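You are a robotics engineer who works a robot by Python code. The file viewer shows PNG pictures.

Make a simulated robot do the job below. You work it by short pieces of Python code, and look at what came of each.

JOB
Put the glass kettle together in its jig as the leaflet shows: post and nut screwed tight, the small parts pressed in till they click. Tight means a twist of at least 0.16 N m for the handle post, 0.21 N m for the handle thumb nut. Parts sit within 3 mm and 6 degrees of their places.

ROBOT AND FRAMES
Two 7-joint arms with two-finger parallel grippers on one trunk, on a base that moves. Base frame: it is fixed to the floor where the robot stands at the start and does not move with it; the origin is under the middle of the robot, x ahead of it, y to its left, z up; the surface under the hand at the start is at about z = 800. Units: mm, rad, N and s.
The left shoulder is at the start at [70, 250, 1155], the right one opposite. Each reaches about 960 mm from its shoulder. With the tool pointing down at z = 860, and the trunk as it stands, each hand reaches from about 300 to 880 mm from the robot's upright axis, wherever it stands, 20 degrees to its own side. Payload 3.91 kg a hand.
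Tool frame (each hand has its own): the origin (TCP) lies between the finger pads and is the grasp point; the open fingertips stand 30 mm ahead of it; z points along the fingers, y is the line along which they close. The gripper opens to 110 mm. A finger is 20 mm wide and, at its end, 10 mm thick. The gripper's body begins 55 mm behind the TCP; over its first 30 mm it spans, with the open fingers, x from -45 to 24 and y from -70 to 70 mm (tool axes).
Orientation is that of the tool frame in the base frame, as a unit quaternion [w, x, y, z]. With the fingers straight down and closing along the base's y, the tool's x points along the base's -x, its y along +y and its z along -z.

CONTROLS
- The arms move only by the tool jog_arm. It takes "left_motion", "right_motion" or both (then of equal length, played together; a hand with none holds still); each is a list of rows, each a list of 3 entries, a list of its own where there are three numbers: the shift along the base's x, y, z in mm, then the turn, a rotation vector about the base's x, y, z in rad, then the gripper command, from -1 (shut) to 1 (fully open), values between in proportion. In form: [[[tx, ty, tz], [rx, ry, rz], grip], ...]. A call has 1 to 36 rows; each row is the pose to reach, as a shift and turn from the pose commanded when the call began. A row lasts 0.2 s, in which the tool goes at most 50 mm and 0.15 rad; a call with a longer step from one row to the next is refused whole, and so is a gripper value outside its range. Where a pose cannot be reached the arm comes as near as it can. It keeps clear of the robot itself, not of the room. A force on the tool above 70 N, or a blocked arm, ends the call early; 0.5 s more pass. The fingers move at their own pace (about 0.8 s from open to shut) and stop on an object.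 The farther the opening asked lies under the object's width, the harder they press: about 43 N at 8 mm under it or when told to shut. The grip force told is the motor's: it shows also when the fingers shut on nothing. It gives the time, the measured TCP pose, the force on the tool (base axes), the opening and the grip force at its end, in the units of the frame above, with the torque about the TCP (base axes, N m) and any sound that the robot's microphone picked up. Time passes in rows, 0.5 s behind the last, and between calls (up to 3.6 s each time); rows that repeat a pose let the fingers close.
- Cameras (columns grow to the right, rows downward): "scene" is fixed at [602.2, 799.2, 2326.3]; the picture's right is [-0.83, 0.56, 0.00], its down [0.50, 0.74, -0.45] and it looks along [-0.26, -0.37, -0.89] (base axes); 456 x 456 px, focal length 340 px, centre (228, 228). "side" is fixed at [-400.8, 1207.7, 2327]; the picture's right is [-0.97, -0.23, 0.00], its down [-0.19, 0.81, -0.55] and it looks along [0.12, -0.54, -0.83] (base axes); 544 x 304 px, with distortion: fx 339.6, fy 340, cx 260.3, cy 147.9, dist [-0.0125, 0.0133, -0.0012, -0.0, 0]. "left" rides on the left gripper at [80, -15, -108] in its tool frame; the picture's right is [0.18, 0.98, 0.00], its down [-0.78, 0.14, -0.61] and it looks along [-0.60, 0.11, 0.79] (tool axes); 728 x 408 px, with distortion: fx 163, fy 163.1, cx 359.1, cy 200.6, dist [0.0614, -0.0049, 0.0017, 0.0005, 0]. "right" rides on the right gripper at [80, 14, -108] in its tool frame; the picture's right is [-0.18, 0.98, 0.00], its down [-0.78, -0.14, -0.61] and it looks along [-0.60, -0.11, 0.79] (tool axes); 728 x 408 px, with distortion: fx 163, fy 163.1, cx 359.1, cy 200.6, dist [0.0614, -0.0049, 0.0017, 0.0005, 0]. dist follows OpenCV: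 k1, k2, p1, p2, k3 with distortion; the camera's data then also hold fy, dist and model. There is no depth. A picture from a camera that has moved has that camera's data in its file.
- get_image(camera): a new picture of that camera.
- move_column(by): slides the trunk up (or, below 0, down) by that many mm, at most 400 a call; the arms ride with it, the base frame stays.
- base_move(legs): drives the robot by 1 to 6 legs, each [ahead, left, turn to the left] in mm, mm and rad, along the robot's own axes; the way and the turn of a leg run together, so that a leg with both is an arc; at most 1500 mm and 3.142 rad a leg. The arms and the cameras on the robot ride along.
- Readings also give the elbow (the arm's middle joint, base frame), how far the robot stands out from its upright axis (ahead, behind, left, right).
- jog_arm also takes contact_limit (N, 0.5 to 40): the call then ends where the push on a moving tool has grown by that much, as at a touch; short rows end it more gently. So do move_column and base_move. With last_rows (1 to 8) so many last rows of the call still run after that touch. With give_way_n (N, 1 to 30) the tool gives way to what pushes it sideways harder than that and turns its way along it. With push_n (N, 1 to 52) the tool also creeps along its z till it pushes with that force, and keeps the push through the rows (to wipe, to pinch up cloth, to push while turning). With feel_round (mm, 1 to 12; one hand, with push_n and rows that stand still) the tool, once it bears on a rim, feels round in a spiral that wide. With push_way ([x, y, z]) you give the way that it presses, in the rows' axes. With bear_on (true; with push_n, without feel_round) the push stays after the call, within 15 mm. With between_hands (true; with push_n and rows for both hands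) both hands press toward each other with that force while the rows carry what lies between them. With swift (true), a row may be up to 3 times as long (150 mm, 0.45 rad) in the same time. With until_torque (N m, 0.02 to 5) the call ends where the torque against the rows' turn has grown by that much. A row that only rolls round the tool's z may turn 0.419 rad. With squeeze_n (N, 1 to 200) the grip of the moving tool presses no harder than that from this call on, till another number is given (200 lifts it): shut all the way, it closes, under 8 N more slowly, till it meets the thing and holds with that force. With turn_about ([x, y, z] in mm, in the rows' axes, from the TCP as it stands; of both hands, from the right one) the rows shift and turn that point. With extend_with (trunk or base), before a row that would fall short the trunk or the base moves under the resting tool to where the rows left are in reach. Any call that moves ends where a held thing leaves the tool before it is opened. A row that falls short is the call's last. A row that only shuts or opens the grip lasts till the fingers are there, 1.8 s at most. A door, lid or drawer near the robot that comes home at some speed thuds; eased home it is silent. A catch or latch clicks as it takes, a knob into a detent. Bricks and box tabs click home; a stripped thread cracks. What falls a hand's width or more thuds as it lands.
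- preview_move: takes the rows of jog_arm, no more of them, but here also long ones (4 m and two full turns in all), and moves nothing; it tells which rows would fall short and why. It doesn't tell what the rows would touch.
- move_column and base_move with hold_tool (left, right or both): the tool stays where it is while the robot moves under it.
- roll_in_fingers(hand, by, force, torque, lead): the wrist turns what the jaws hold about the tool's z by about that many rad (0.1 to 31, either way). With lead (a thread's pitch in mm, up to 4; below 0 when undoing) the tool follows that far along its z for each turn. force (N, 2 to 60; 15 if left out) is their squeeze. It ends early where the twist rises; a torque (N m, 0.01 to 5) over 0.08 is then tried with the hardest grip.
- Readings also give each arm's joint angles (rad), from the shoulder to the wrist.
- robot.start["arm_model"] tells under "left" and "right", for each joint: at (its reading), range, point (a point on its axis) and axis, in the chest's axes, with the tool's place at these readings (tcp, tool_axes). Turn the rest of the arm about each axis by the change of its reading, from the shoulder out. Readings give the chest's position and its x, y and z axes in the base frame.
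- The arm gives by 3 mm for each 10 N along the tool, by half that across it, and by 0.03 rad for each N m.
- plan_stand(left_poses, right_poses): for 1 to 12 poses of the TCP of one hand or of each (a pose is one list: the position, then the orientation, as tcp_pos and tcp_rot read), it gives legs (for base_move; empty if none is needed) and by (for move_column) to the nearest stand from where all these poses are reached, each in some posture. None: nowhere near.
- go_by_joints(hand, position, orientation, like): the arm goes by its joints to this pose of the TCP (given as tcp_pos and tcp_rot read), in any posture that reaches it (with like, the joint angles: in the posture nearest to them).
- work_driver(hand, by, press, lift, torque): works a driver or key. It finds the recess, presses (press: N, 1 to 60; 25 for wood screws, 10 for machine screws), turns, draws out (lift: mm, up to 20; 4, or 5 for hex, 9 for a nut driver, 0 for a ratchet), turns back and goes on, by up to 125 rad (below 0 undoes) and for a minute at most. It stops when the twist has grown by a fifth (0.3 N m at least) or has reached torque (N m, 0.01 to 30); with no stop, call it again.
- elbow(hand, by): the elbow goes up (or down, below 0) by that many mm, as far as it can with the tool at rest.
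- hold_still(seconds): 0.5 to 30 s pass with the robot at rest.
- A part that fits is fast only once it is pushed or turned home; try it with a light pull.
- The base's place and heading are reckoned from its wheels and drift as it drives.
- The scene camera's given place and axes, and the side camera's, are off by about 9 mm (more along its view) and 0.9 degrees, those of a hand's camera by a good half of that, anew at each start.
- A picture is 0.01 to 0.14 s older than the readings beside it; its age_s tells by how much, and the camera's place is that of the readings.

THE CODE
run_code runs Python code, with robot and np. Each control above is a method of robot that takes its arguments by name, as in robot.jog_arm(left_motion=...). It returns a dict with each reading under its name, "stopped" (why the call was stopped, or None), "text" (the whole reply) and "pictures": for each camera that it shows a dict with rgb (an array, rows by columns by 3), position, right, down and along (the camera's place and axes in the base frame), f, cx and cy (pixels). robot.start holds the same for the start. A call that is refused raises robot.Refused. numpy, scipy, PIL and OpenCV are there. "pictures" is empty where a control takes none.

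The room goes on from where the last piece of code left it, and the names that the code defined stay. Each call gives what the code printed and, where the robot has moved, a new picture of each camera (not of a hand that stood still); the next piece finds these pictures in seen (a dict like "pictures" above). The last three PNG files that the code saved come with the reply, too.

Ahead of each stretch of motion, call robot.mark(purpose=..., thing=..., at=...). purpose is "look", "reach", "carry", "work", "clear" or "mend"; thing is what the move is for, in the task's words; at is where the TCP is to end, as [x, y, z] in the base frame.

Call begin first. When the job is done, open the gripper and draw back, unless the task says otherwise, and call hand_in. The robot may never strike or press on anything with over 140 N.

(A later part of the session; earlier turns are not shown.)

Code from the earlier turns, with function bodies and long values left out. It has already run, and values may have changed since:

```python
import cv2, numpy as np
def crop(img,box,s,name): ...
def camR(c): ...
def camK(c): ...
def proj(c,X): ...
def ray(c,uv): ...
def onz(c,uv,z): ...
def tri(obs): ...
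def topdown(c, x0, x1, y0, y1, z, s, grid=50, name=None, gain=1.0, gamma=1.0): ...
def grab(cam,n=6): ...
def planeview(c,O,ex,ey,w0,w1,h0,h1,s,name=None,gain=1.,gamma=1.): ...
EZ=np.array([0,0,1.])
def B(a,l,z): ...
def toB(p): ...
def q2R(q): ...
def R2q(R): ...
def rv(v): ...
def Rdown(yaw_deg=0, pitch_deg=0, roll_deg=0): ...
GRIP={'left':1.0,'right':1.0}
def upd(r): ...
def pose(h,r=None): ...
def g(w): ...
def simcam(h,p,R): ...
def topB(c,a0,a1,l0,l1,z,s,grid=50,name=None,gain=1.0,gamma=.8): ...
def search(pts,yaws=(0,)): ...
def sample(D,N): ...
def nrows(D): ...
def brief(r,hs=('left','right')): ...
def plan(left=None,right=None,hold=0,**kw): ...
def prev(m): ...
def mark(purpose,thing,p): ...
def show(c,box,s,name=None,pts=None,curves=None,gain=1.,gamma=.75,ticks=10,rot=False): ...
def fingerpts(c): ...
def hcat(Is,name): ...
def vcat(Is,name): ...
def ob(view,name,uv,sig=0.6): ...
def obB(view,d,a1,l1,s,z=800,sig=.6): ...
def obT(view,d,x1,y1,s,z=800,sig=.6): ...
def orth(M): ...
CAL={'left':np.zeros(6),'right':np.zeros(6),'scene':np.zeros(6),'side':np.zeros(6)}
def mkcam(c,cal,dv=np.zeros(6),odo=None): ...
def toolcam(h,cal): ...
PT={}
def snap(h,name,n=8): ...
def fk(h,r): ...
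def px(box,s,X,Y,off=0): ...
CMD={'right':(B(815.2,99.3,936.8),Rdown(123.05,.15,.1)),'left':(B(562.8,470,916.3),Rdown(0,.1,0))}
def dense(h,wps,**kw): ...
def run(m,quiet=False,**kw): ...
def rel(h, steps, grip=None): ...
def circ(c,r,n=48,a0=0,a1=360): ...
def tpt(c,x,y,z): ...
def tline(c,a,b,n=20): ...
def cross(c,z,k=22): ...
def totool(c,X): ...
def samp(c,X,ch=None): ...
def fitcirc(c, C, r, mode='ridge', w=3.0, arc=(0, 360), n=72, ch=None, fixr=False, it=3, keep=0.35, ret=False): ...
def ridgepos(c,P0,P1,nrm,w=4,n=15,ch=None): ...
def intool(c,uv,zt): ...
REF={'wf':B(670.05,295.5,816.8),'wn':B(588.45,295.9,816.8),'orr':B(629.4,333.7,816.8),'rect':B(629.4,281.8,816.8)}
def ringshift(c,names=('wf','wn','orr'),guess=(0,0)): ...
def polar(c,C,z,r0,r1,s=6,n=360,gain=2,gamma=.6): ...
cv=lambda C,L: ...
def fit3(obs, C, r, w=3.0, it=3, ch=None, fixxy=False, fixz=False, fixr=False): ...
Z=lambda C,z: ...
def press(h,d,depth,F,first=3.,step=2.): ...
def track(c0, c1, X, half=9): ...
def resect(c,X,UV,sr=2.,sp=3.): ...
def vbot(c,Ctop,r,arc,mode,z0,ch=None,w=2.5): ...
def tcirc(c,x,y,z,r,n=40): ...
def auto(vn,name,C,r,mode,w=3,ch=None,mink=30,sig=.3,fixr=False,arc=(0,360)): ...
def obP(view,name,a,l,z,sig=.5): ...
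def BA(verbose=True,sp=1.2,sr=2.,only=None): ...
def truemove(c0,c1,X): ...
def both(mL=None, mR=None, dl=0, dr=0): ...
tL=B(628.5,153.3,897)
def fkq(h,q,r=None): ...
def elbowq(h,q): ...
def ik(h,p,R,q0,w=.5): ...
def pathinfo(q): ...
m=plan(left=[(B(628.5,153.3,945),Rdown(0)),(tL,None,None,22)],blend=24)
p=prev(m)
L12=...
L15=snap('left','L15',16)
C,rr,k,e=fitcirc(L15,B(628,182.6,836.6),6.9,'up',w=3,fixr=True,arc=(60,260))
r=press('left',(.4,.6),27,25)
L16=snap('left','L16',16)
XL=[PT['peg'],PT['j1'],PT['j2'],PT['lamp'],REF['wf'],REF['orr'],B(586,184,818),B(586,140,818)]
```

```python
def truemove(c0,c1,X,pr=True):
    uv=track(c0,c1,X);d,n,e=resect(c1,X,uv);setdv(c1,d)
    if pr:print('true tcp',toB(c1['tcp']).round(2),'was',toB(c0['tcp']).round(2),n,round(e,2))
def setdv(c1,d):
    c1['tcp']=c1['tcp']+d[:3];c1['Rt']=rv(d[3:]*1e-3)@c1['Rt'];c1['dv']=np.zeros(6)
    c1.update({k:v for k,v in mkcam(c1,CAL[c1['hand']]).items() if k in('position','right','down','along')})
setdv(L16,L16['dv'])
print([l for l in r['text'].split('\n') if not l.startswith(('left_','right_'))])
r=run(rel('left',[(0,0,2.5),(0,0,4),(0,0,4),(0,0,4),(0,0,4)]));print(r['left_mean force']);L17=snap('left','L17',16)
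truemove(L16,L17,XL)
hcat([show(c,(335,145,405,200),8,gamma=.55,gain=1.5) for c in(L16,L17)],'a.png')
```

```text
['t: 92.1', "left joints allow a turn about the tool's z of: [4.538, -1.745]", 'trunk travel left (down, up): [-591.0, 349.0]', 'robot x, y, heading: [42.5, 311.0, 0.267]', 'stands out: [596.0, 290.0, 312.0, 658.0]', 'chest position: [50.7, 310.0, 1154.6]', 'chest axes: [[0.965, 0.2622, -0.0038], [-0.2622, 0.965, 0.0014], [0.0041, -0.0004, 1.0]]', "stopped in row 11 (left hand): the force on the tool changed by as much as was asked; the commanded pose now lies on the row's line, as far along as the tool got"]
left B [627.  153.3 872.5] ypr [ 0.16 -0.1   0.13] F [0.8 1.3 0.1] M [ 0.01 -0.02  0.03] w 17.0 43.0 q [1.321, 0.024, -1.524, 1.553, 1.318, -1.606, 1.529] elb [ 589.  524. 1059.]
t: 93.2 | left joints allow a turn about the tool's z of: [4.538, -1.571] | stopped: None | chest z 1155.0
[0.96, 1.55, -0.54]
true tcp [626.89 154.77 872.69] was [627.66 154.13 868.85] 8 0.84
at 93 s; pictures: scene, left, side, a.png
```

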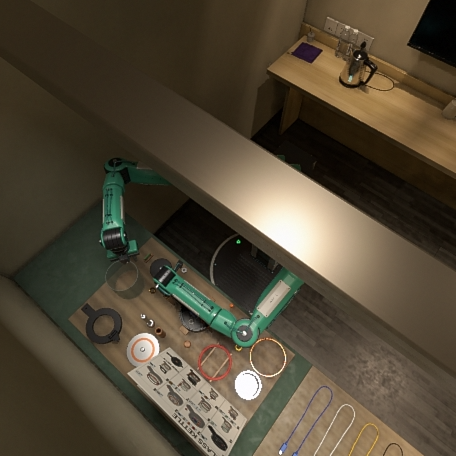

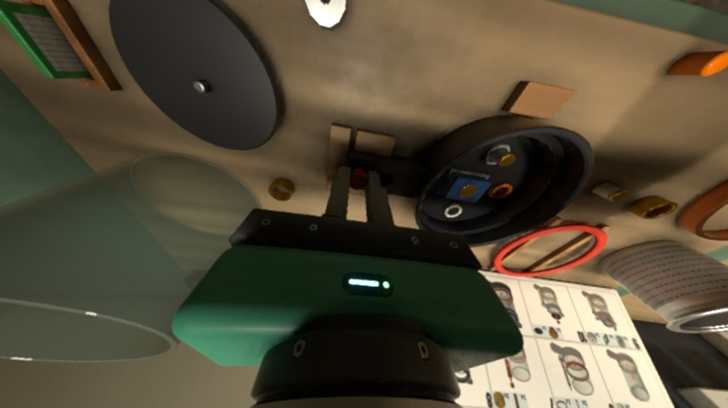

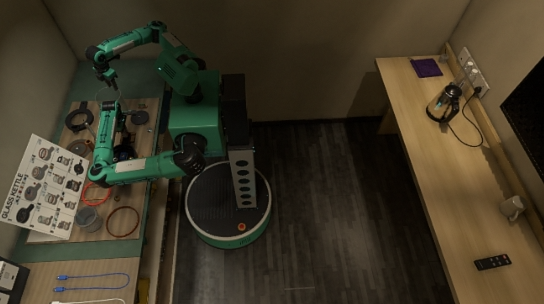

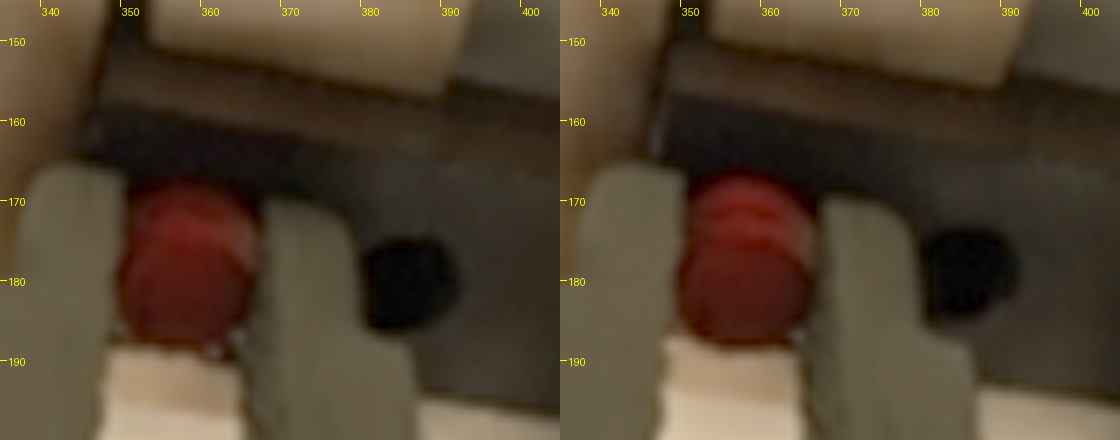

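```python
XS=[PT['peg'],PT['j1'],PT['j2'],PT['lamp'],B(586,140,818),B(555,-60,830),B(680,68,820),PT['f1'],B(622,527,822)]
uv=track(L16,L17,XS);d,n,e=resect(L17,XS,uv);setdv(L17,d);print(toB(L17['tcp']),n,e)
XB=[B(628,184,836.6),REF['wf'],REF['orr'],B(629,282,832),B(588,296,833),B(645,200,836.6),B(611,143,836.6)]
for P_,u in zip(XS+XB,track(L16,L17,XS+XB)):
    print(toB(P_).round(0),None if u is None else (u-proj(L17,P_)).round(2),'1mm up =',(proj(L17,P_+EZ)-proj(L17,P_)).round(2))
hcat([show(c,(330,115,480,235),5.5,gamma=.5,gain=2,ticks=20) for c in(L16,L17)],'a.png')
```

```text
[626.72762341 154.2387422  872.90684986] 8 1.1125125328102374
[580.  23. 831.] [ 0.04 -0.11] 1mm up = [-1.05  0.1 ]
[530. 316. 818.] [-0.22  0.07] 1mm up = [1.33 0.1 ]
[530. 277. 818.] [-0.08  0.18] 1mm up = [1.05 0.06]
[504. 388. 823.] [ 8.17 -4.55] 1mm up = [ 2.46 -0.02]
[586. 140. 818.] [0.37 0.01] 1mm up = [-0.04  0.28]
[555. -60. 830.] [-14.12  -4.25] 1mm up = [-2.9  -0.57]
[680.  68. 820.] [-0.13  0.58] 1mm up = [-0.3   0.48]
[609. 450. 825.] [-0.25 -0.15] 1mm up = [1.18 0.54]
[622. 527. 822.] [-2.25  0.49] 1mm up = [1.29 0.58]
[628. 184. 837.] [0.47 0.85] 1mm up = [0.12 0.5 ]
[670. 296. 817.] [0.24 0.32] 1mm up = [0.34 0.49]
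[629. 334. 817.] [0.04 0.26] 1mm up = [0.58 0.48]
[629. 282. 832.] [ 0.54 -0.11] 1mm up = [0.48 0.52]
[588. 296. 833.] [ 0.7  -0.36] 1mm up = [0.77 0.45]
[645. 200. 837.] [0.46 0.13] 1mm up = [0.15 0.53]
[611. 143. 837.] [-0.05  0.65] 1mm up = [-0.05  0.44]
at 93 s; pictures: a.png
```

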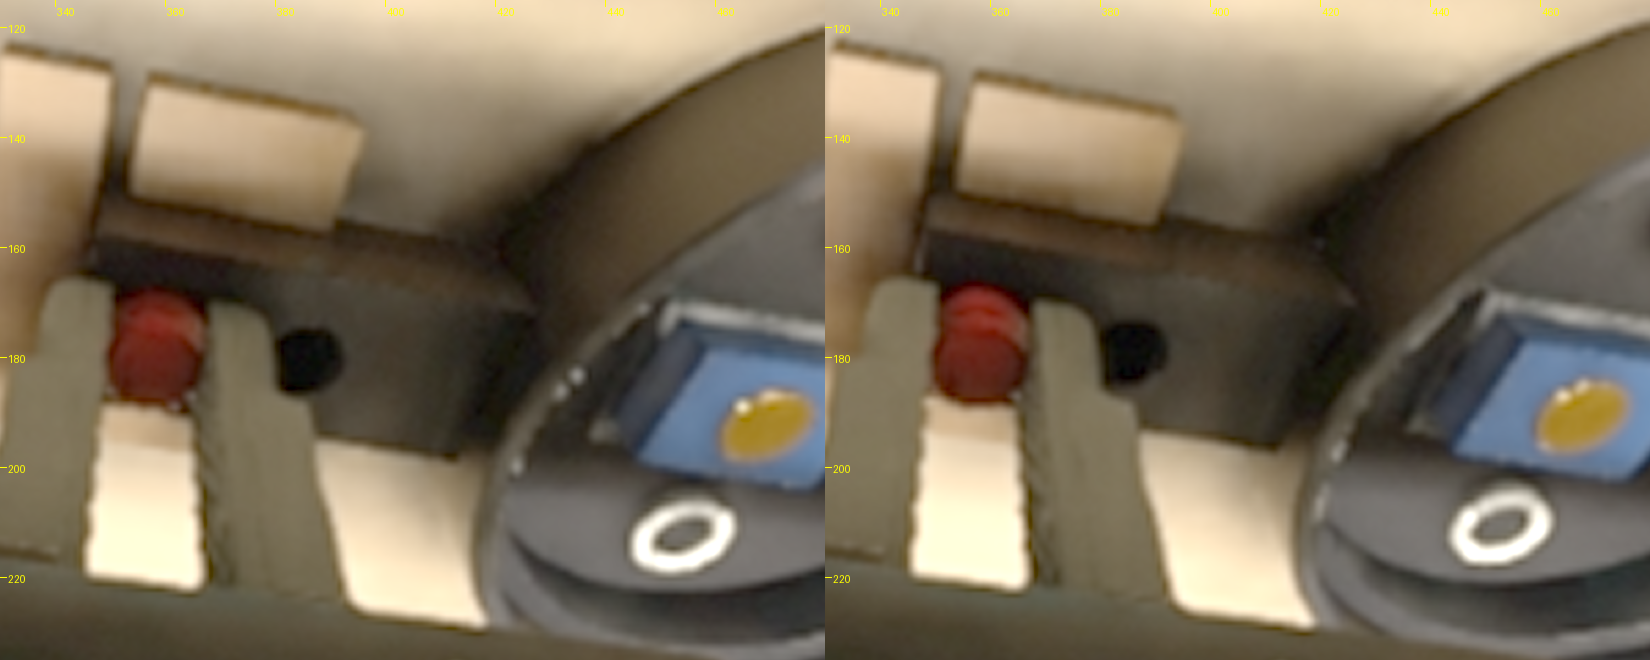

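```python
r=run(rel('left',[(.4,0,-z) for z in np.arange(1,10.1,1)]),contact_limit=3);L18=snap('left','L18',16)
XS=[PT['peg'],PT['j1'],PT['j2'],B(586,140,818),B(680,68,820),PT['f1']]
truemove(L16,L18,XS)
r=run(rel('left',[(0,0,0)]*8),push_n=30);print(r['left_mean force']);L19=snap('left','L19',16)
truemove(L16,L19,XS)
hcat([show(c,(335,145,405,200),7,gamma=.55,gain=1.5) for c in(L16,L18,L19)],'a.png')
```

```text
left B [628.  153.9 869.6] ypr [ 0.16 -0.23  0.03] F [ 1.2 -0.1 -0.7] M [-0.   -0.01  0.01] w 17.0 42.6 q [1.318, 0.026, -1.525, 1.552, 1.316, -1.602, 1.525] elb [ 588.  521. 1058.]
t: 94.8 | left joints allow a turn about the tool's z of: [4.538, -1.571] | stopped in row 5 (left hand): the force on the tool changed by as much as was asked; the commanded pose now lies on the row's line, as far along as the tool got | stopped: stopped in row 5 (left hand): the force on the tool changed by as much as was asked; the commanded pose now lies on the row's line, as far along as the tool got | chest z 1154.9
true tcp [627.48 153.92 869.98] was [627.66 154.13 868.85] 5 0.04
left B [627.2 153.8 868.6] ypr [ 0.29 -0.    0.  ] F [ 2.1  3.4 29.2] M [0.16 0.05 0.  ] w 17.0 42.9 q [1.312, 0.023, -1.525, 1.545, 1.307, -1.6, 1.522] elb [ 586.  520. 1055.]
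t: 96.5 | left joints allow a turn about the tool's z of: [4.538, -1.745] | stopped: None | chest z 1155.0
[1.51, 2.92, 24.48]
true tcp [627.67 154.1  868.71] was [627.66 154.13 868.85] 6 0.06
at 97 s; pictures: scene, left, side, a.png
```

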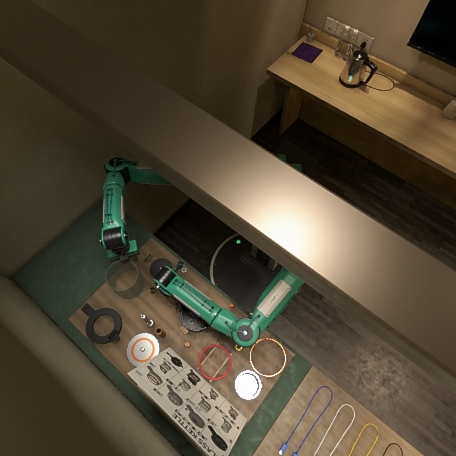

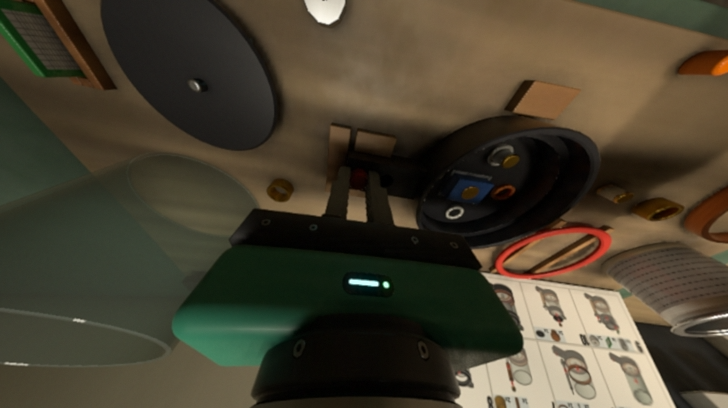

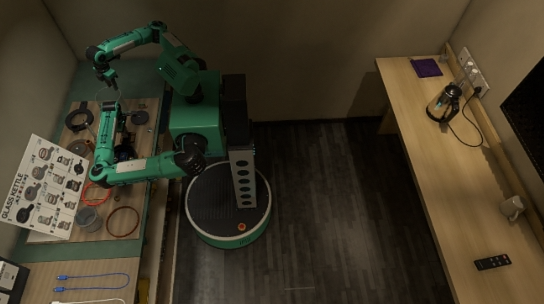

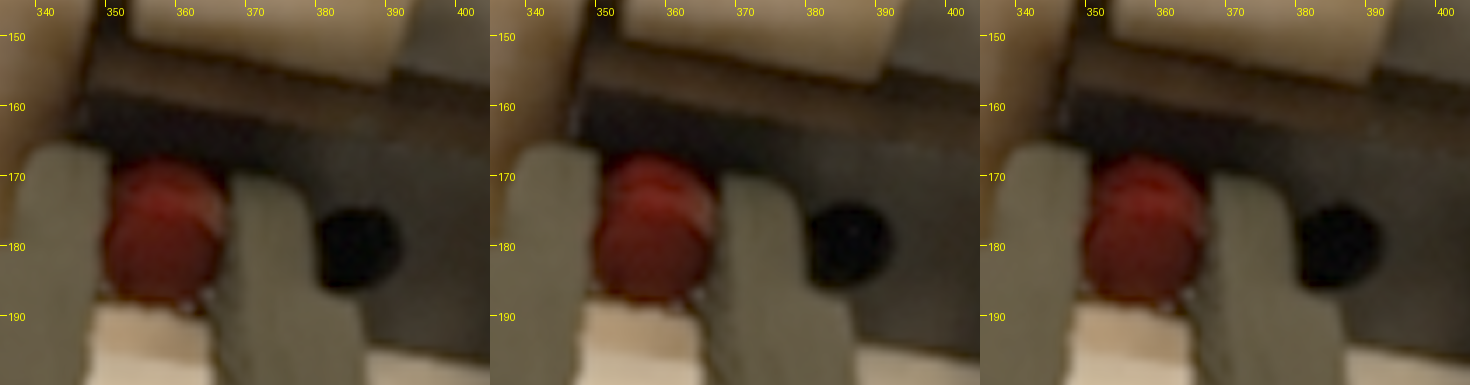

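```python
r=run(rel('left',[(0,0,6),(0,0,10.5),(0,0,10.5),(0,0,10.5),(0,0,10.5)]),quiet=True)
def rep(h,r,c0,X,nm):
    c=snap(h,nm,10);truemove(c0,c,X,False);print('F',toB(r[h+'_mean force']).round(2),'true',toB(c['tcp']).round(2),[l for l in r['text'].split('\n')[1:] if not l.startswith(('left','right','trunk','robot','stands','chest'))]);return c
cs=[rep('left',r,L16,XS,'t0')]
for i in range(3):
    r=run(rel('left',[(0,0,1.5)]*4),quiet=True);cs.append(rep('left',r,L16,XS,'t%d'%(i+1)))
    if r['left_mean force'][2]<-2.5 or cs[-1]['tcp'][2]>871:break
for c in cs:
    u=track(L16,c,XB[:1]+XB[5:]);print([None if x is None else (x-proj(c,P_)).round(2).tolist() for x,P_ in zip(u,XB[:1]+XB[5:])])
```

```text
F [2.15 0.69 6.1 ] true [627.64 154.13 868.81] []
F [ 3.19 -0.09  4.48] true [627.63 154.15 868.84] []
F [ 3.31 -1.58  0.22] true [626.92 154.48 868.91] []
F [ 3.72 -1.55  0.13] true [627.04 154.37 870.2 ] []
[[-0.04, -0.09], [-0.07, -0.24], [-0.2, -0.06]]
[[0.0, -0.11], [-0.06, -0.23], [-0.15, -0.08]]
[[0.43, -0.3], [0.67, -0.02], [0.34, -0.51]]
[[0.31, -0.02], [0.36, -0.1], [0.05, -0.13]]
at 100 s; pictures: scene, side
```

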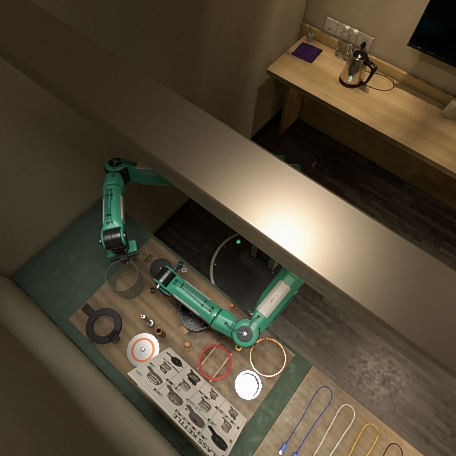

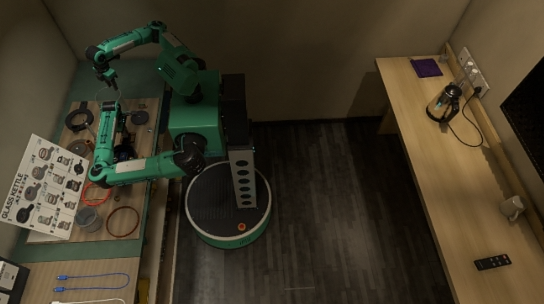

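```python
mark("work","red switch (small part)",pose('left')[0]+B(0,0,10))
r=run({'left_motion':[[B(1,0,-2.2).tolist(),[0,0,0],-1],[B(1,0,-2.2).tolist(),[0,0,0],g(25)],[B(1,0,-2.2).tolist(),[0,0,0],g(25)],[B(1,0,8).tolist(),[0,0,0],g(25)],[B(1,0,17).tolist(),[0,0,0],g(25)],[B(1,0,19).tolist(),[0,0,0],g(12)],[B(1,0,19).tolist(),[0,0,0],g(3)]]})
L20=snap('left','L20',12);truemove(L16,L20,XS)
show(L20,(335,145,405,200),8,'a.png',gamma=.55,gain=1.5)
```

```text
left B [627.6 152.6 892. ] ypr [ 0.16 -0.23  0.03] F [-0.4 -0.3 -0.5] M [ 0.01 -0.03  0.  ] w 4.1 0.1 q [1.337, 0.024, -1.496, 1.56, 1.333, -1.635, 1.529] elb [ 588.  526. 1067.]
t: 102.2 | left joints allow a turn about the tool's z of: [4.538, -1.571] | heard: snap | stopped: None | chest z 1156.0
true tcp [628.6  153.92 890.49] was [627.66 154.13 868.85] 6 0.15
at 102 s; pictures: scene, left, side, a.png
```

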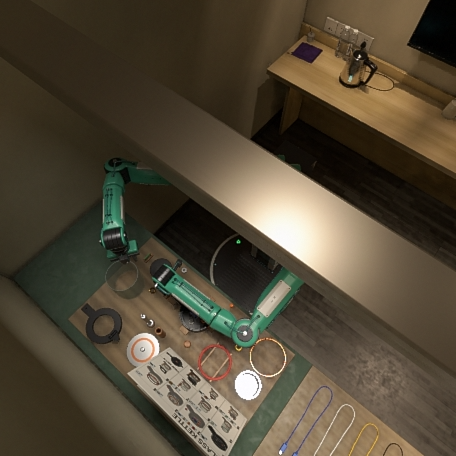

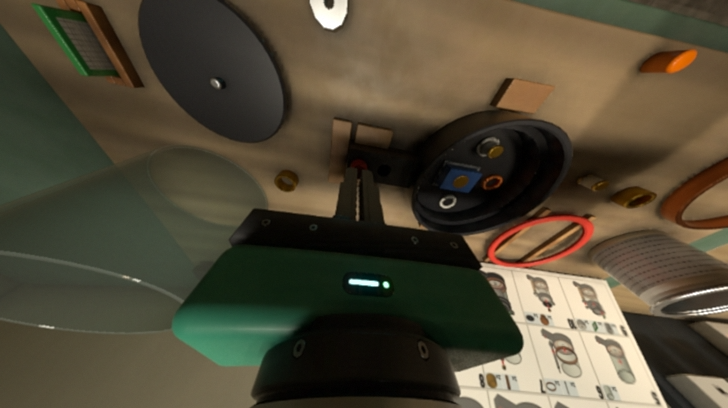

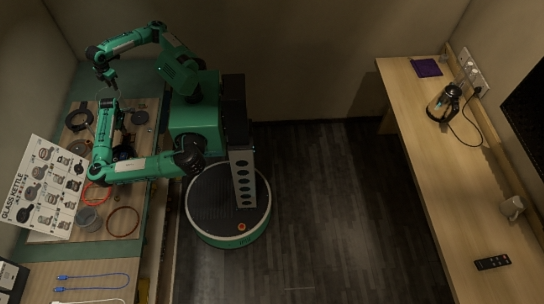

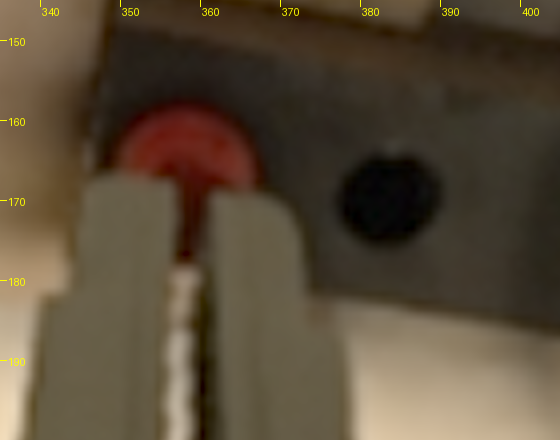

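```python
LOG=[]
_run=run
def run(m,quiet=False,**kw):
    r=_run(m,quiet=quiet,**kw);LOG.append(r['text'])
    if quiet and 'heard' in r['text']:print('HEARD',[l for l in r['text'].split('\n') if 'heard' in l])
    return r
r=run(rel('left',[(-.8,0,-z) for z in(4,7,9,11,13,15,17,19,21,23,25)]),contact_limit=22);L21=snap('left','L21',12);truemove(L16,L21,XS)
show(L21,(335,145,405,200),8,'a.png',gamma=.55,gain=1.5)
```

```text
left B [629.3 153.1 883.9] ypr [ 0.16 -0.11  0.02] F [ 2.1 -0.3  2. ] M [-0.04 -0.04  0.01] w 4.1 0.2 q [1.325, 0.023, -1.499, 1.557, 1.321, -1.63, 1.527] elb [ 586.  523. 1058.]
t: 104.3 | left joints allow a turn about the tool's z of: [4.538, -1.571] | stopped in row 8 (left hand): the force on the tool changed by as much as was asked; the commanded pose now lies on the row's line, as far along as the tool got | stopped: stopped in row 8 (left hand): the force on the tool changed by as much as was asked; the commanded pose now lies on the row's line, as far along as the tool got | chest z 1154.7
true tcp [628.2  152.83 884.15] was [627.66 154.13 868.85] 6 0.17
at 104 s; pictures: scene, left, side, a.png
```

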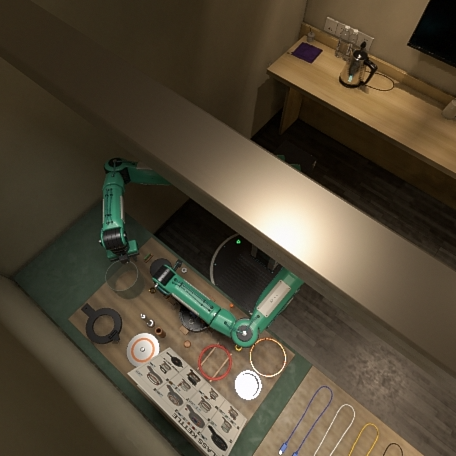

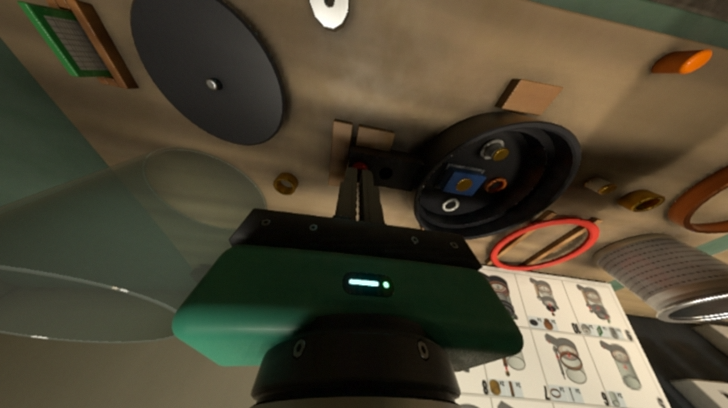

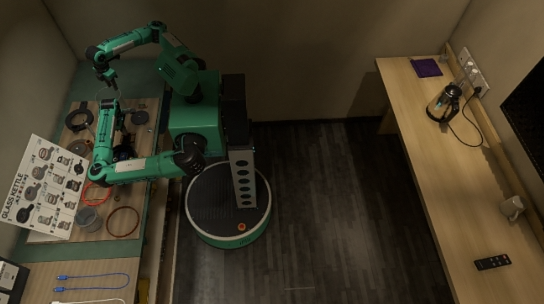

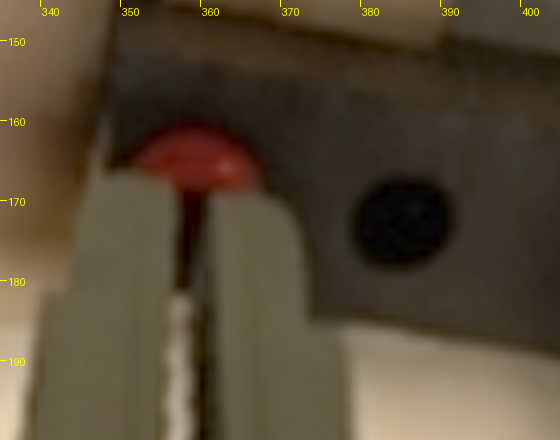

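```python
TIP=33.3
def rows(h,L): return {h+'_motion':[[B(*s[:3]).round(3).tolist(),[0,0,0],s[3] if len(s)>3 else GRIP[h]] for s in L]}
mark("work","red switch (small part)",pose('left')[0]+B(-1.5,0,-9))
r=run(rows('left',[(-1,0,4,g(14)),(-1.5,.5,5,g(27)),(-1.5,.5,5,g(27)),(-1.5,.5,-3,g(27)),(-1.5,.5,-9,g(27)),(-1.5,.5,-9,g(27)),(-1.5,.5,-9,-1)]))
L22=snap('left','L22',12);truemove(L16,L22,XS)
r=run(rel('left',[(0,0,2.5),(0,0,4.5),(0,0,4.5),(0,0,4.5),(0,0,4.5)]));L23=rep('left',r,L16,XS,'L23')
u=track(L22,L23,XB[:1]+XB[5:]);print([None if x is None else (x-proj(L23,P_)).round(2).tolist() for x,P_ in zip(u,XB[:1]+XB[5:])])
hcat([show(c,(335,145,405,200),8,gamma=.55,gain=1.5) for c in(L22,L23)],'a.png')
```

```text
left B [625.8 153.5 873.7] ypr [ 0.16 -0.34  0.05] F [-0.   1.5  0.8] M [-0.01  0.03 -0.01] w 16.5 43.1 q [1.309, 0.024, -1.508, 1.559, 1.309, -1.621, 1.527] elb [ 584.  525. 1053.]
t: 106.1 | left joints allow a turn about the tool's z of: [4.538, -1.571] | stopped: None | chest z 1155.0
true tcp [625.31 154.02 874.12] was [627.66 154.13 868.85] 6 0.15
left B [626.1 152.7 877.8] ypr [ 0.29 -0.24 -0.08] F [ 0.4  0.5 -1.9] M [-0.1   0.01 -0.01] w 16.5 42.9 q [1.311, 0.028, -1.503, 1.564, 1.311, -1.625, 1.529] elb [ 586.  524. 1053.]
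t: 107.2 | left joints allow a turn about the tool's z of: [4.538, -1.571] | stopped: None | chest z 1154.9
F [ 0.03  0.06 -2.56] true [625.82 154.44 877.07] []
[[0.39, 1.92], [0.4, 1.6], [-0.08, 1.96]]
at 107 s; pictures: scene, left, side, a.png
```

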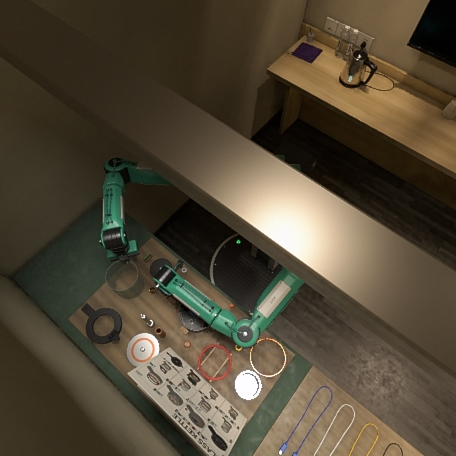

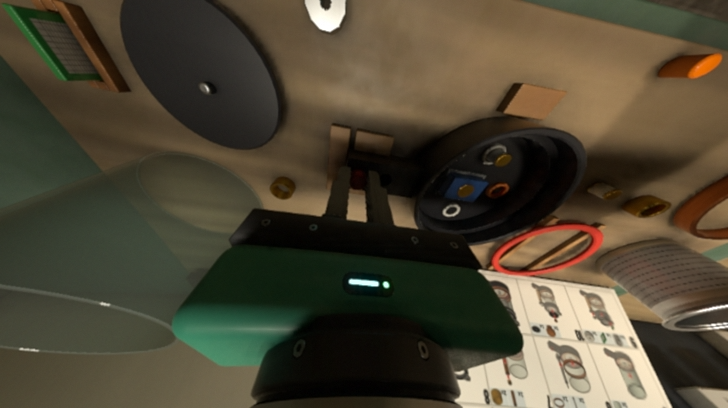

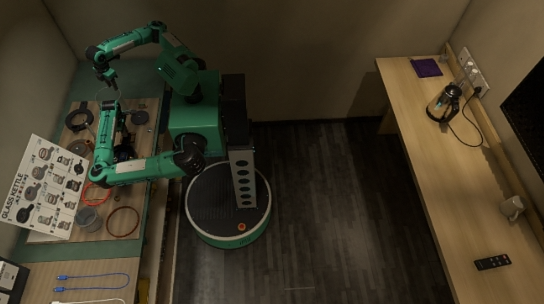

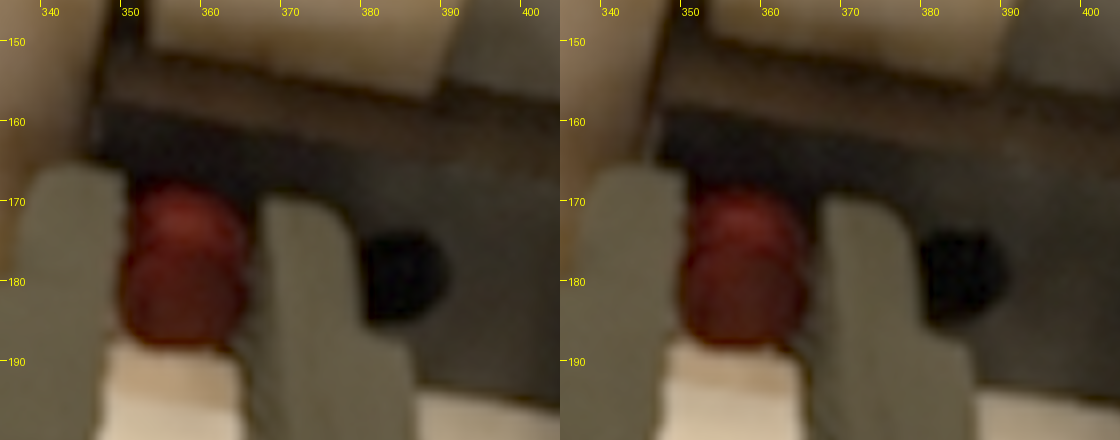

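```python
mark("clear","red switch (small part)",B(626,154,905))
r=run(rows('left',[(0,0,-3),(0,0,-5),(0,0,-5,g(26))]),quiet=True)
tL=B(629,281.5,874);p0=CMD['left'][0]
m=plan(left=[(p0+B(0,0,36),Rdown(0),g(26),25),(B(629,281.5,908),None,g(2)),(tL,None,None,20)],blend=16)
mark("reach","blue block (small part)",tL)
r=run(m);L24=snap('left','L24',12)
show(L24,(310,135,410,215),8,'a.png',gamma=.55,gain=1.5,curves=[cross(L24,L24['tcp'][2]-832)])
print(toB(ringshift(L24,('orr',))))
```

```text
left B [627.1 283.4 873.8] ypr [-0.18  0.13  0.1 ] F [-0.  -1.1 -0.1] M [-0.01 -0.02 -0.01] w 0.0 28.8 q [1.292, 0.347, -1.494, 1.834, 1.302, -1.62, 1.471] elb [ 569.  650. 1050.]
t: 109.9 | left joints allow a turn about the tool's z of: [4.363, -1.745] | stopped: None | chest z 1155.4
  orr [-0.09 -0.66  0.  ] 58 0.21
[-0.09327877 -0.6608349   0.        ]
at 110 s; pictures: scene, left, side, a.png
```

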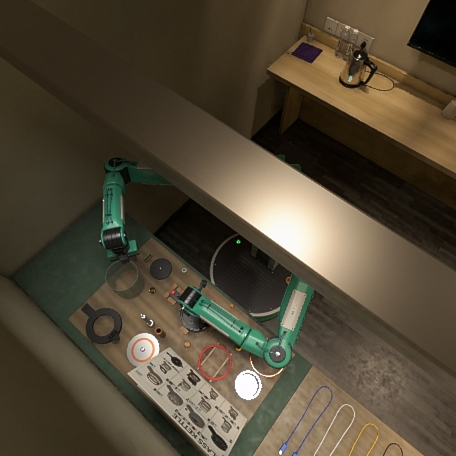

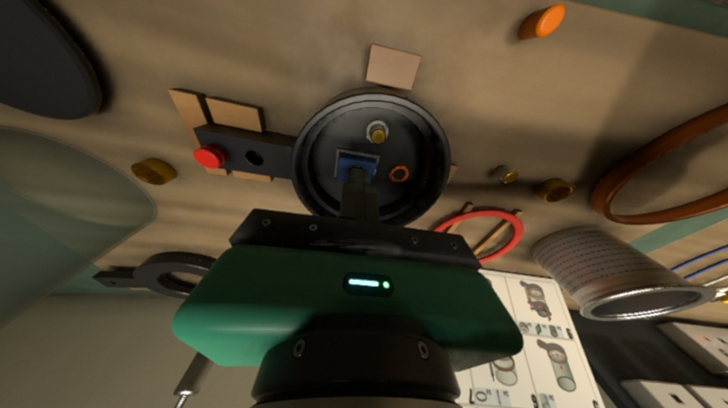

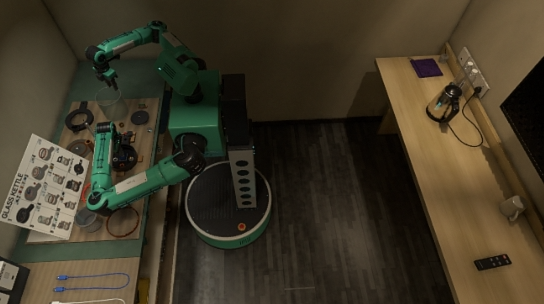

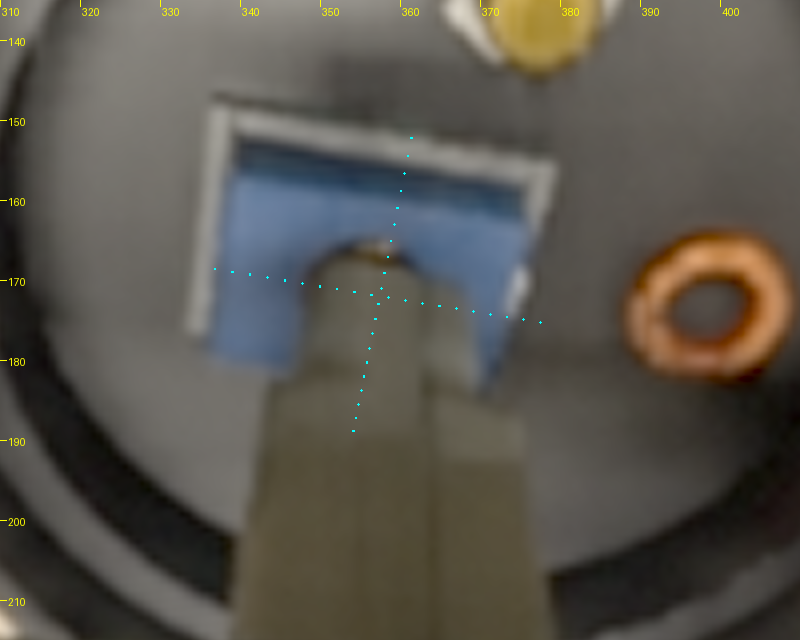

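```python
mark("work","blue block (small part)",pose('left')[0]+B(2,-2,-9))
r=press('left',(2,-2),31,25)
```

```text
left B [630.4 280.5 862.9] ypr [-0.18  0.71  0.13] F [2.2 0.2 2.5] M [-0.04 -0.05  0.  ] w 0.0 29.1 q [1.276, 0.339, -1.499, 1.815, 1.279, -1.609, 1.463] elb [ 567.  648. 1047.]
t: 112.8 | left joints allow a turn about the tool's z of: [4.363, -1.745] | heard: snap | stopped in row 12 (left hand): the force on the tool changed by as much as was asked; the commanded pose now lies on the row's line, as far along as the tool got | stopped: stopped in row 12 (left hand): the force on the tool changed by as much as was asked; the commanded pose now lies on the row's line, as far along as the tool got | chest z 1155.2
at 113 s; pictures: scene, left, side
```

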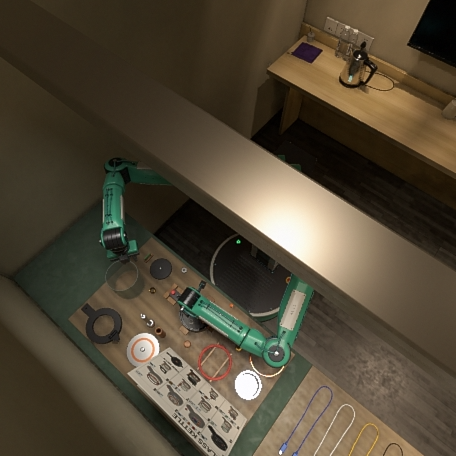

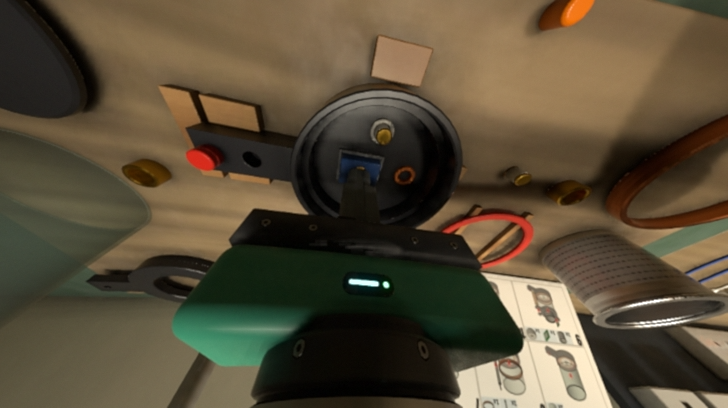

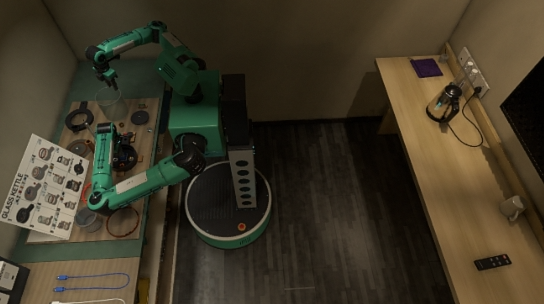

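```python
L25=snap('left','L25',10)
C,rr,k,e=fitcirc(L25,B(588.4,295.3,832),6.8,'abs',w=3,ch=(1,1,-2));print(toB(C),rr,k);d=toB(C-L25['tcp'])
mark("work","near fuse (small part)",Z(C,865))
r=run(rows('left',[(-2,1,9),(-14,5,14),(d[0]+7,d[1]-2.5,14),(d[0],d[1],12),(d[0],d[1],9)]),quiet=True)
r=press('left',(0,0),27,25)
```

```text
[587.56127373 295.75702913 832.        ] 6.150304955349748 72
left B [587.3 294.9 862.7] ypr [-0.18  0.34 -0.05] F [1.2 0.5 3.2] M [ 0.04 -0.07 -0.04] w 0.0 29.0 q [1.248, 0.384, -1.497, 1.957, 1.265, -1.634, 1.553] elb [ 560.  667. 1036.]
t: 116.7 | left joints allow a turn about the tool's z of: [4.538, -1.571] | heard: snap | stopped in row 11 (left hand): the force on the tool changed by as much as was asked; the commanded pose now lies on the row's line, as far along as the tool got | stopped: stopped in row 11 (left hand): the force on the tool changed by as much as was asked; the commanded pose now lies on the row's line, as far along as the tool got | chest z 1155.1
at 117 s; pictures: scene, left, side
```

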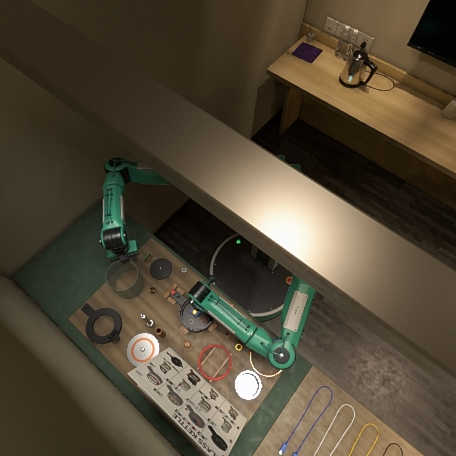

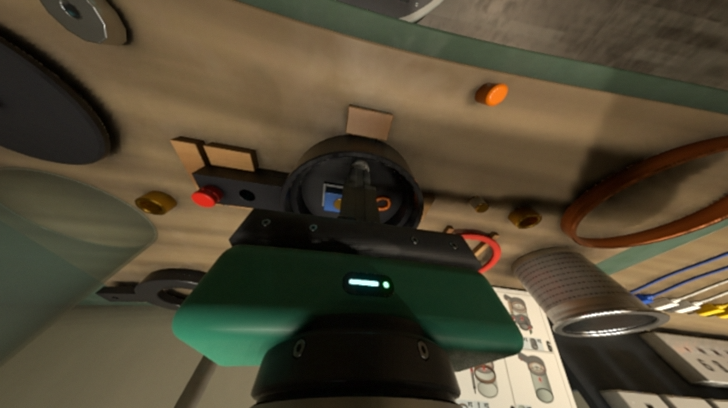

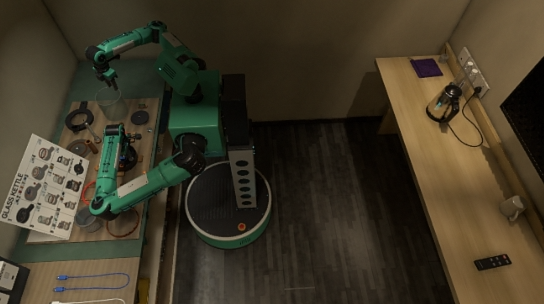

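```python
tL=B(504.5,387.8,848.3);p0=CMD['left'][0]
m=plan(left=[(p0+B(0,0,42),Rdown(0),g(2),28),(B(504.5,387.8,900),None,g(30)),(tL,None,None,22)],blend=18)
mark("reach","orange lamp (small part)",tL)
r=run(m);L26=snap('left','L26',12)
C,rr,k,e=fitcirc(L26,Z(PT['lamp'],823.4),6.8,'abs',w=3.5,ch=(1,.5,-1));print(toB(C).round(1),totool(L26,C).round(1),rr,k)
show(L26,(325,145,395,205),8,'a.png',curves=[cross(L26,L26['tcp'][2]-823.4)])
```

```text
left B [502.8 388.7 847.4] ypr [-0.18 -0.26 -0.2 ] F [-0.6  0.5  0.4] M [0. 0. 0.] w 30.2 0.0 q [1.166, 0.651, -1.531, 2.293, 1.194, -1.625, 1.627] elb [ 505.  761. 1024.]
t: 118.6 | left joints allow a turn about the tool's z of: [4.712, -1.571] | stopped: None | chest z 1156.2
[502.5 386.9 823.4] [ 0.2 -1.7 24. ] 6.280250435122233 46
at 119 s; pictures: scene, left, side, a.png
```

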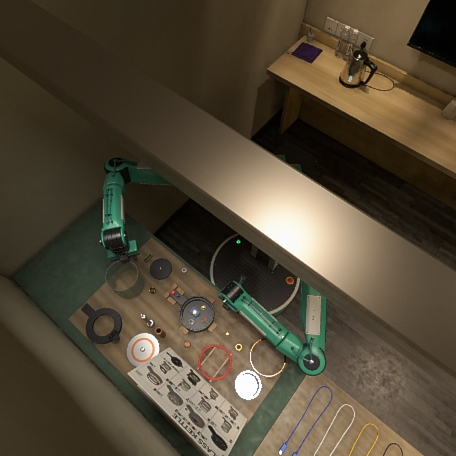

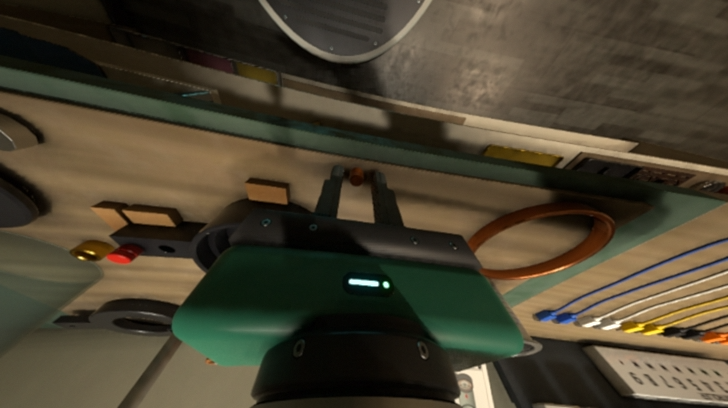

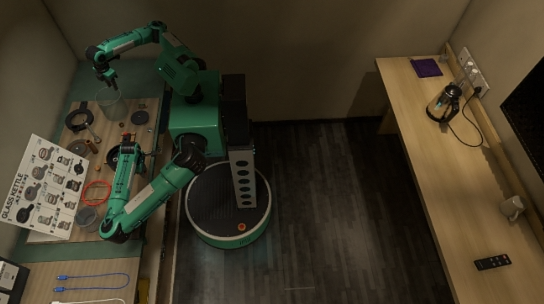

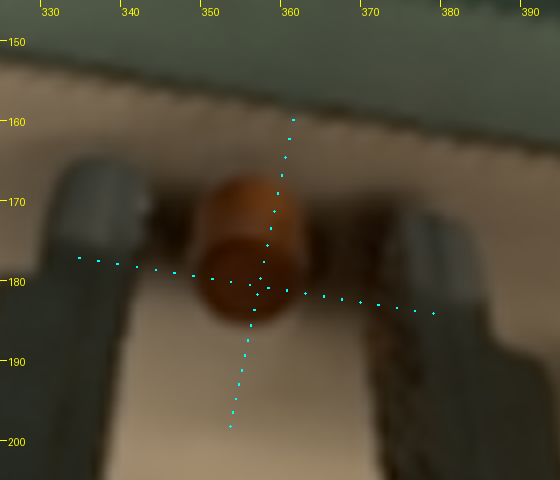

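```python
r=run(rows('left',[(0,-1.5,0,g(22)),(0,-1.5,0,-1)]),quiet=True)
tL=B(629.3,333,866);p0=CMD['left'][0]
m=plan(left=[(p0+B(0,0,62),Rdown(0),None,30),(B(629.3,333,908),None),(tL,None,None,20)],blend=16)
mark("carry","orange lamp (small part)",tL)
r=run(m);L27=snap('left','L27',16)
sh=ringshift(L27,('orr','wn','wf'))
show(L27,(310,135,400,215),9,'a.png',gamma=.6,gain=1.3,curves=[tcirc(L27,0,0,24,7),tcirc(L27,0,0,41.2,7),circ(REF['orr'],9.1)])
```

```text
left B [629.4 332.6 867.4] ypr [-0.18  0.03  0.23] F [ 0.  -0.2 -0.4] M [ 0.   -0.02  0.01] w 12.6 43.1 q [1.26, 0.466, -1.47, 1.895, 1.29, -1.623, 1.412] elb [ 553.  696. 1048.]
t: 121.6 | left joints allow a turn about the tool's z of: [4.363, -1.745] | stopped: None | chest z 1156.7
  orr [ 0.25 -0.46  0.  ] 38 0.14
  wn [-0.03  0.24  0.  ] 32 0.07
  wf [-0.09 -0.69  0.  ] 72 0.12
at 122 s; pictures: scene, left, side, a.png
```

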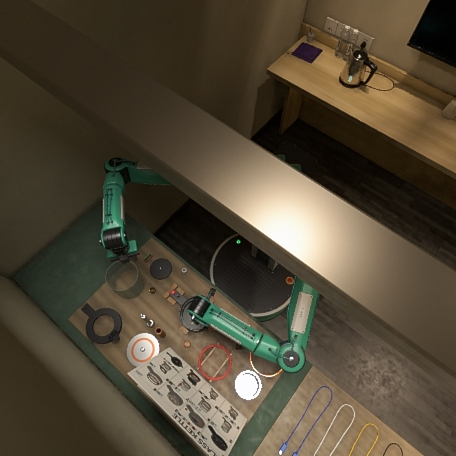

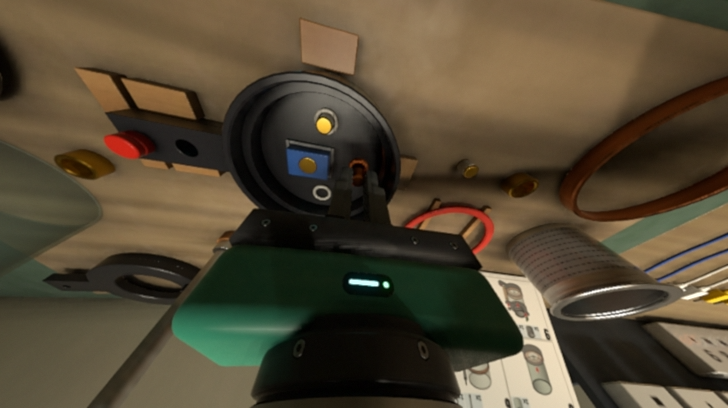

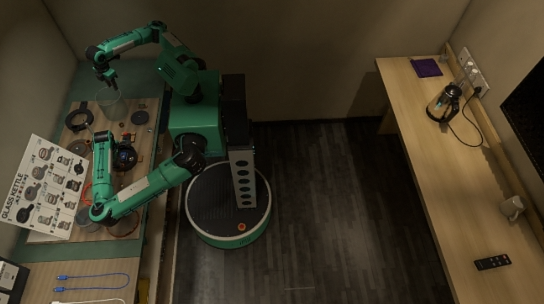

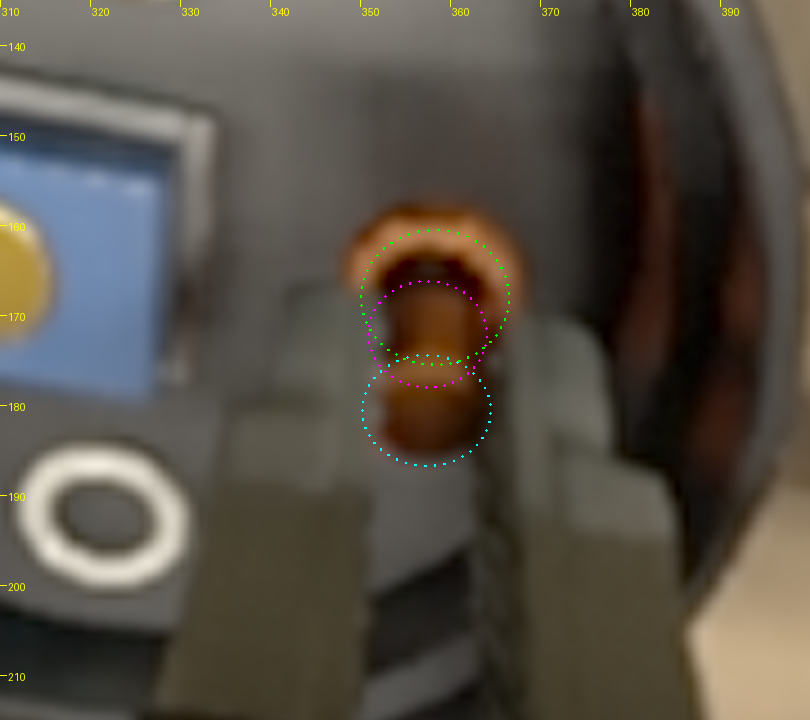

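```python
print(toB(REF['orr']+B(.1,-.5,0)-tpt(L27,.2,0,41.2)).round(2))
mark("work","orange lamp (small part)",pose('left')[0]+B(.3,.4,-14))
r=press('left',(.2,.4),33,25)
```

```text
[ 0.27  0.4  -9.4 ]
left B [629.5 332.6 852.8] ypr [-0.18 -0.08  0.24] F [-0.6  1.1  2.5] M [ 0.02  0.02 -0.02] w 12.6 42.9 q [1.237, 0.466, -1.478, 1.885, 1.265, -1.607, 1.403] elb [ 549.  695. 1038.]
t: 124.5 | left joints allow a turn about the tool's z of: [4.363, -1.745] | heard: snap | stopped in row 12 (left hand): the force on the tool changed by as much as was asked; the commanded pose now lies on the row's line, as far along as the tool got | stopped: stopped in row 12 (left hand): the force on the tool changed by as much as was asked; the commanded pose now lies on the row's line, as far along as the tool got | chest z 1156.4
at 125 s; pictures: scene, left, side
```

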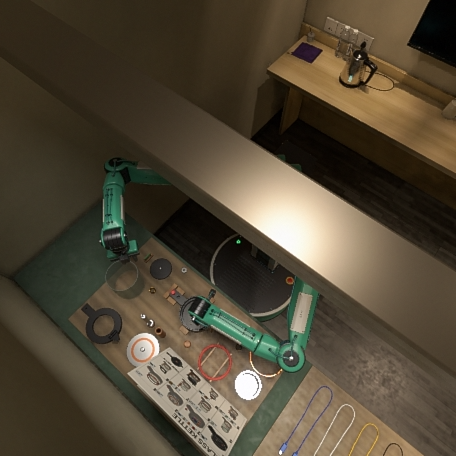

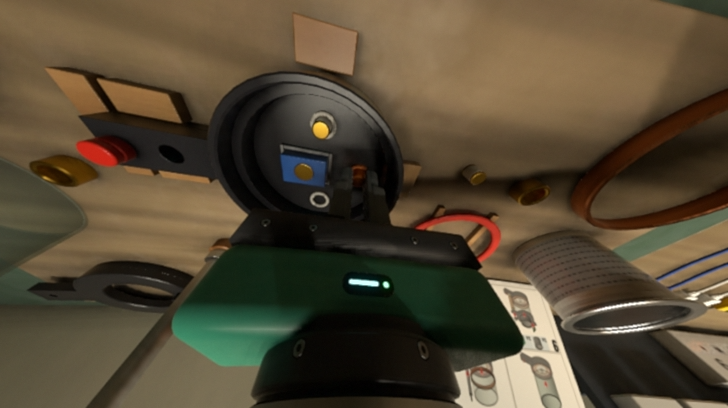

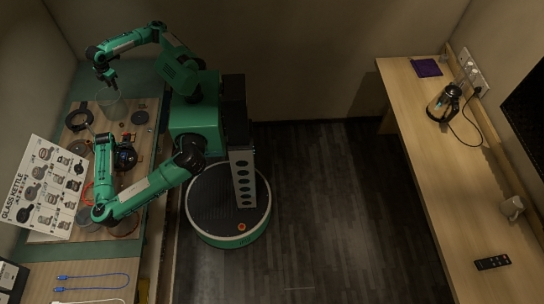

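```python
mark("clear","orange lamp (small part)",B(629,333,905))
r=run(rows('left',[(0,0,0,g(20))]),quiet=True)
tL=B(609.5,450.2,848.3);p0=CMD['left'][0]
m=plan(left=[(p0+B(0,0,52),Rdown(0),g(20),28),(B(609.5,450.2,902),None,g(30)),(tL,None,None,22)],blend=18)
mark("reach","second fuse (small part)",tL)
r=run(m);L28=snap('left','L28',12)
C,rr,k,e=fitcirc(L28,Z(PT['f1'],824.5),6.3,'abs',w=3.5,ch=(1,1,-2));print(toB(C).round(1),totool(L28,C).round(1),rr,k)
show(L28,(325,145,395,205),8,'a.png',curves=[cross(L28,L28['tcp'][2]-824.5),circ(C,rr)])
```

```text
left B [611.6 452.3 848.3] ypr [ 0.16  0.11 -0.02] F [-0.1 -0.4 -0.1] M [0.02 0.   0.02] w 29.4 0.0 q [1.187, 0.777, -1.447, 2.056, 1.255, -1.564, 1.272] elb [ 478.  798. 1048.]
t: 127.2 | left joints allow a turn about the tool's z of: [4.363, -1.745] | stopped: None | chest z 1157.2
[609.3 450.5 824.5] [ 2.3 -1.9 23.8] 6.8885540084314325 68
at 127 s; pictures: scene, left, side, a.png
```

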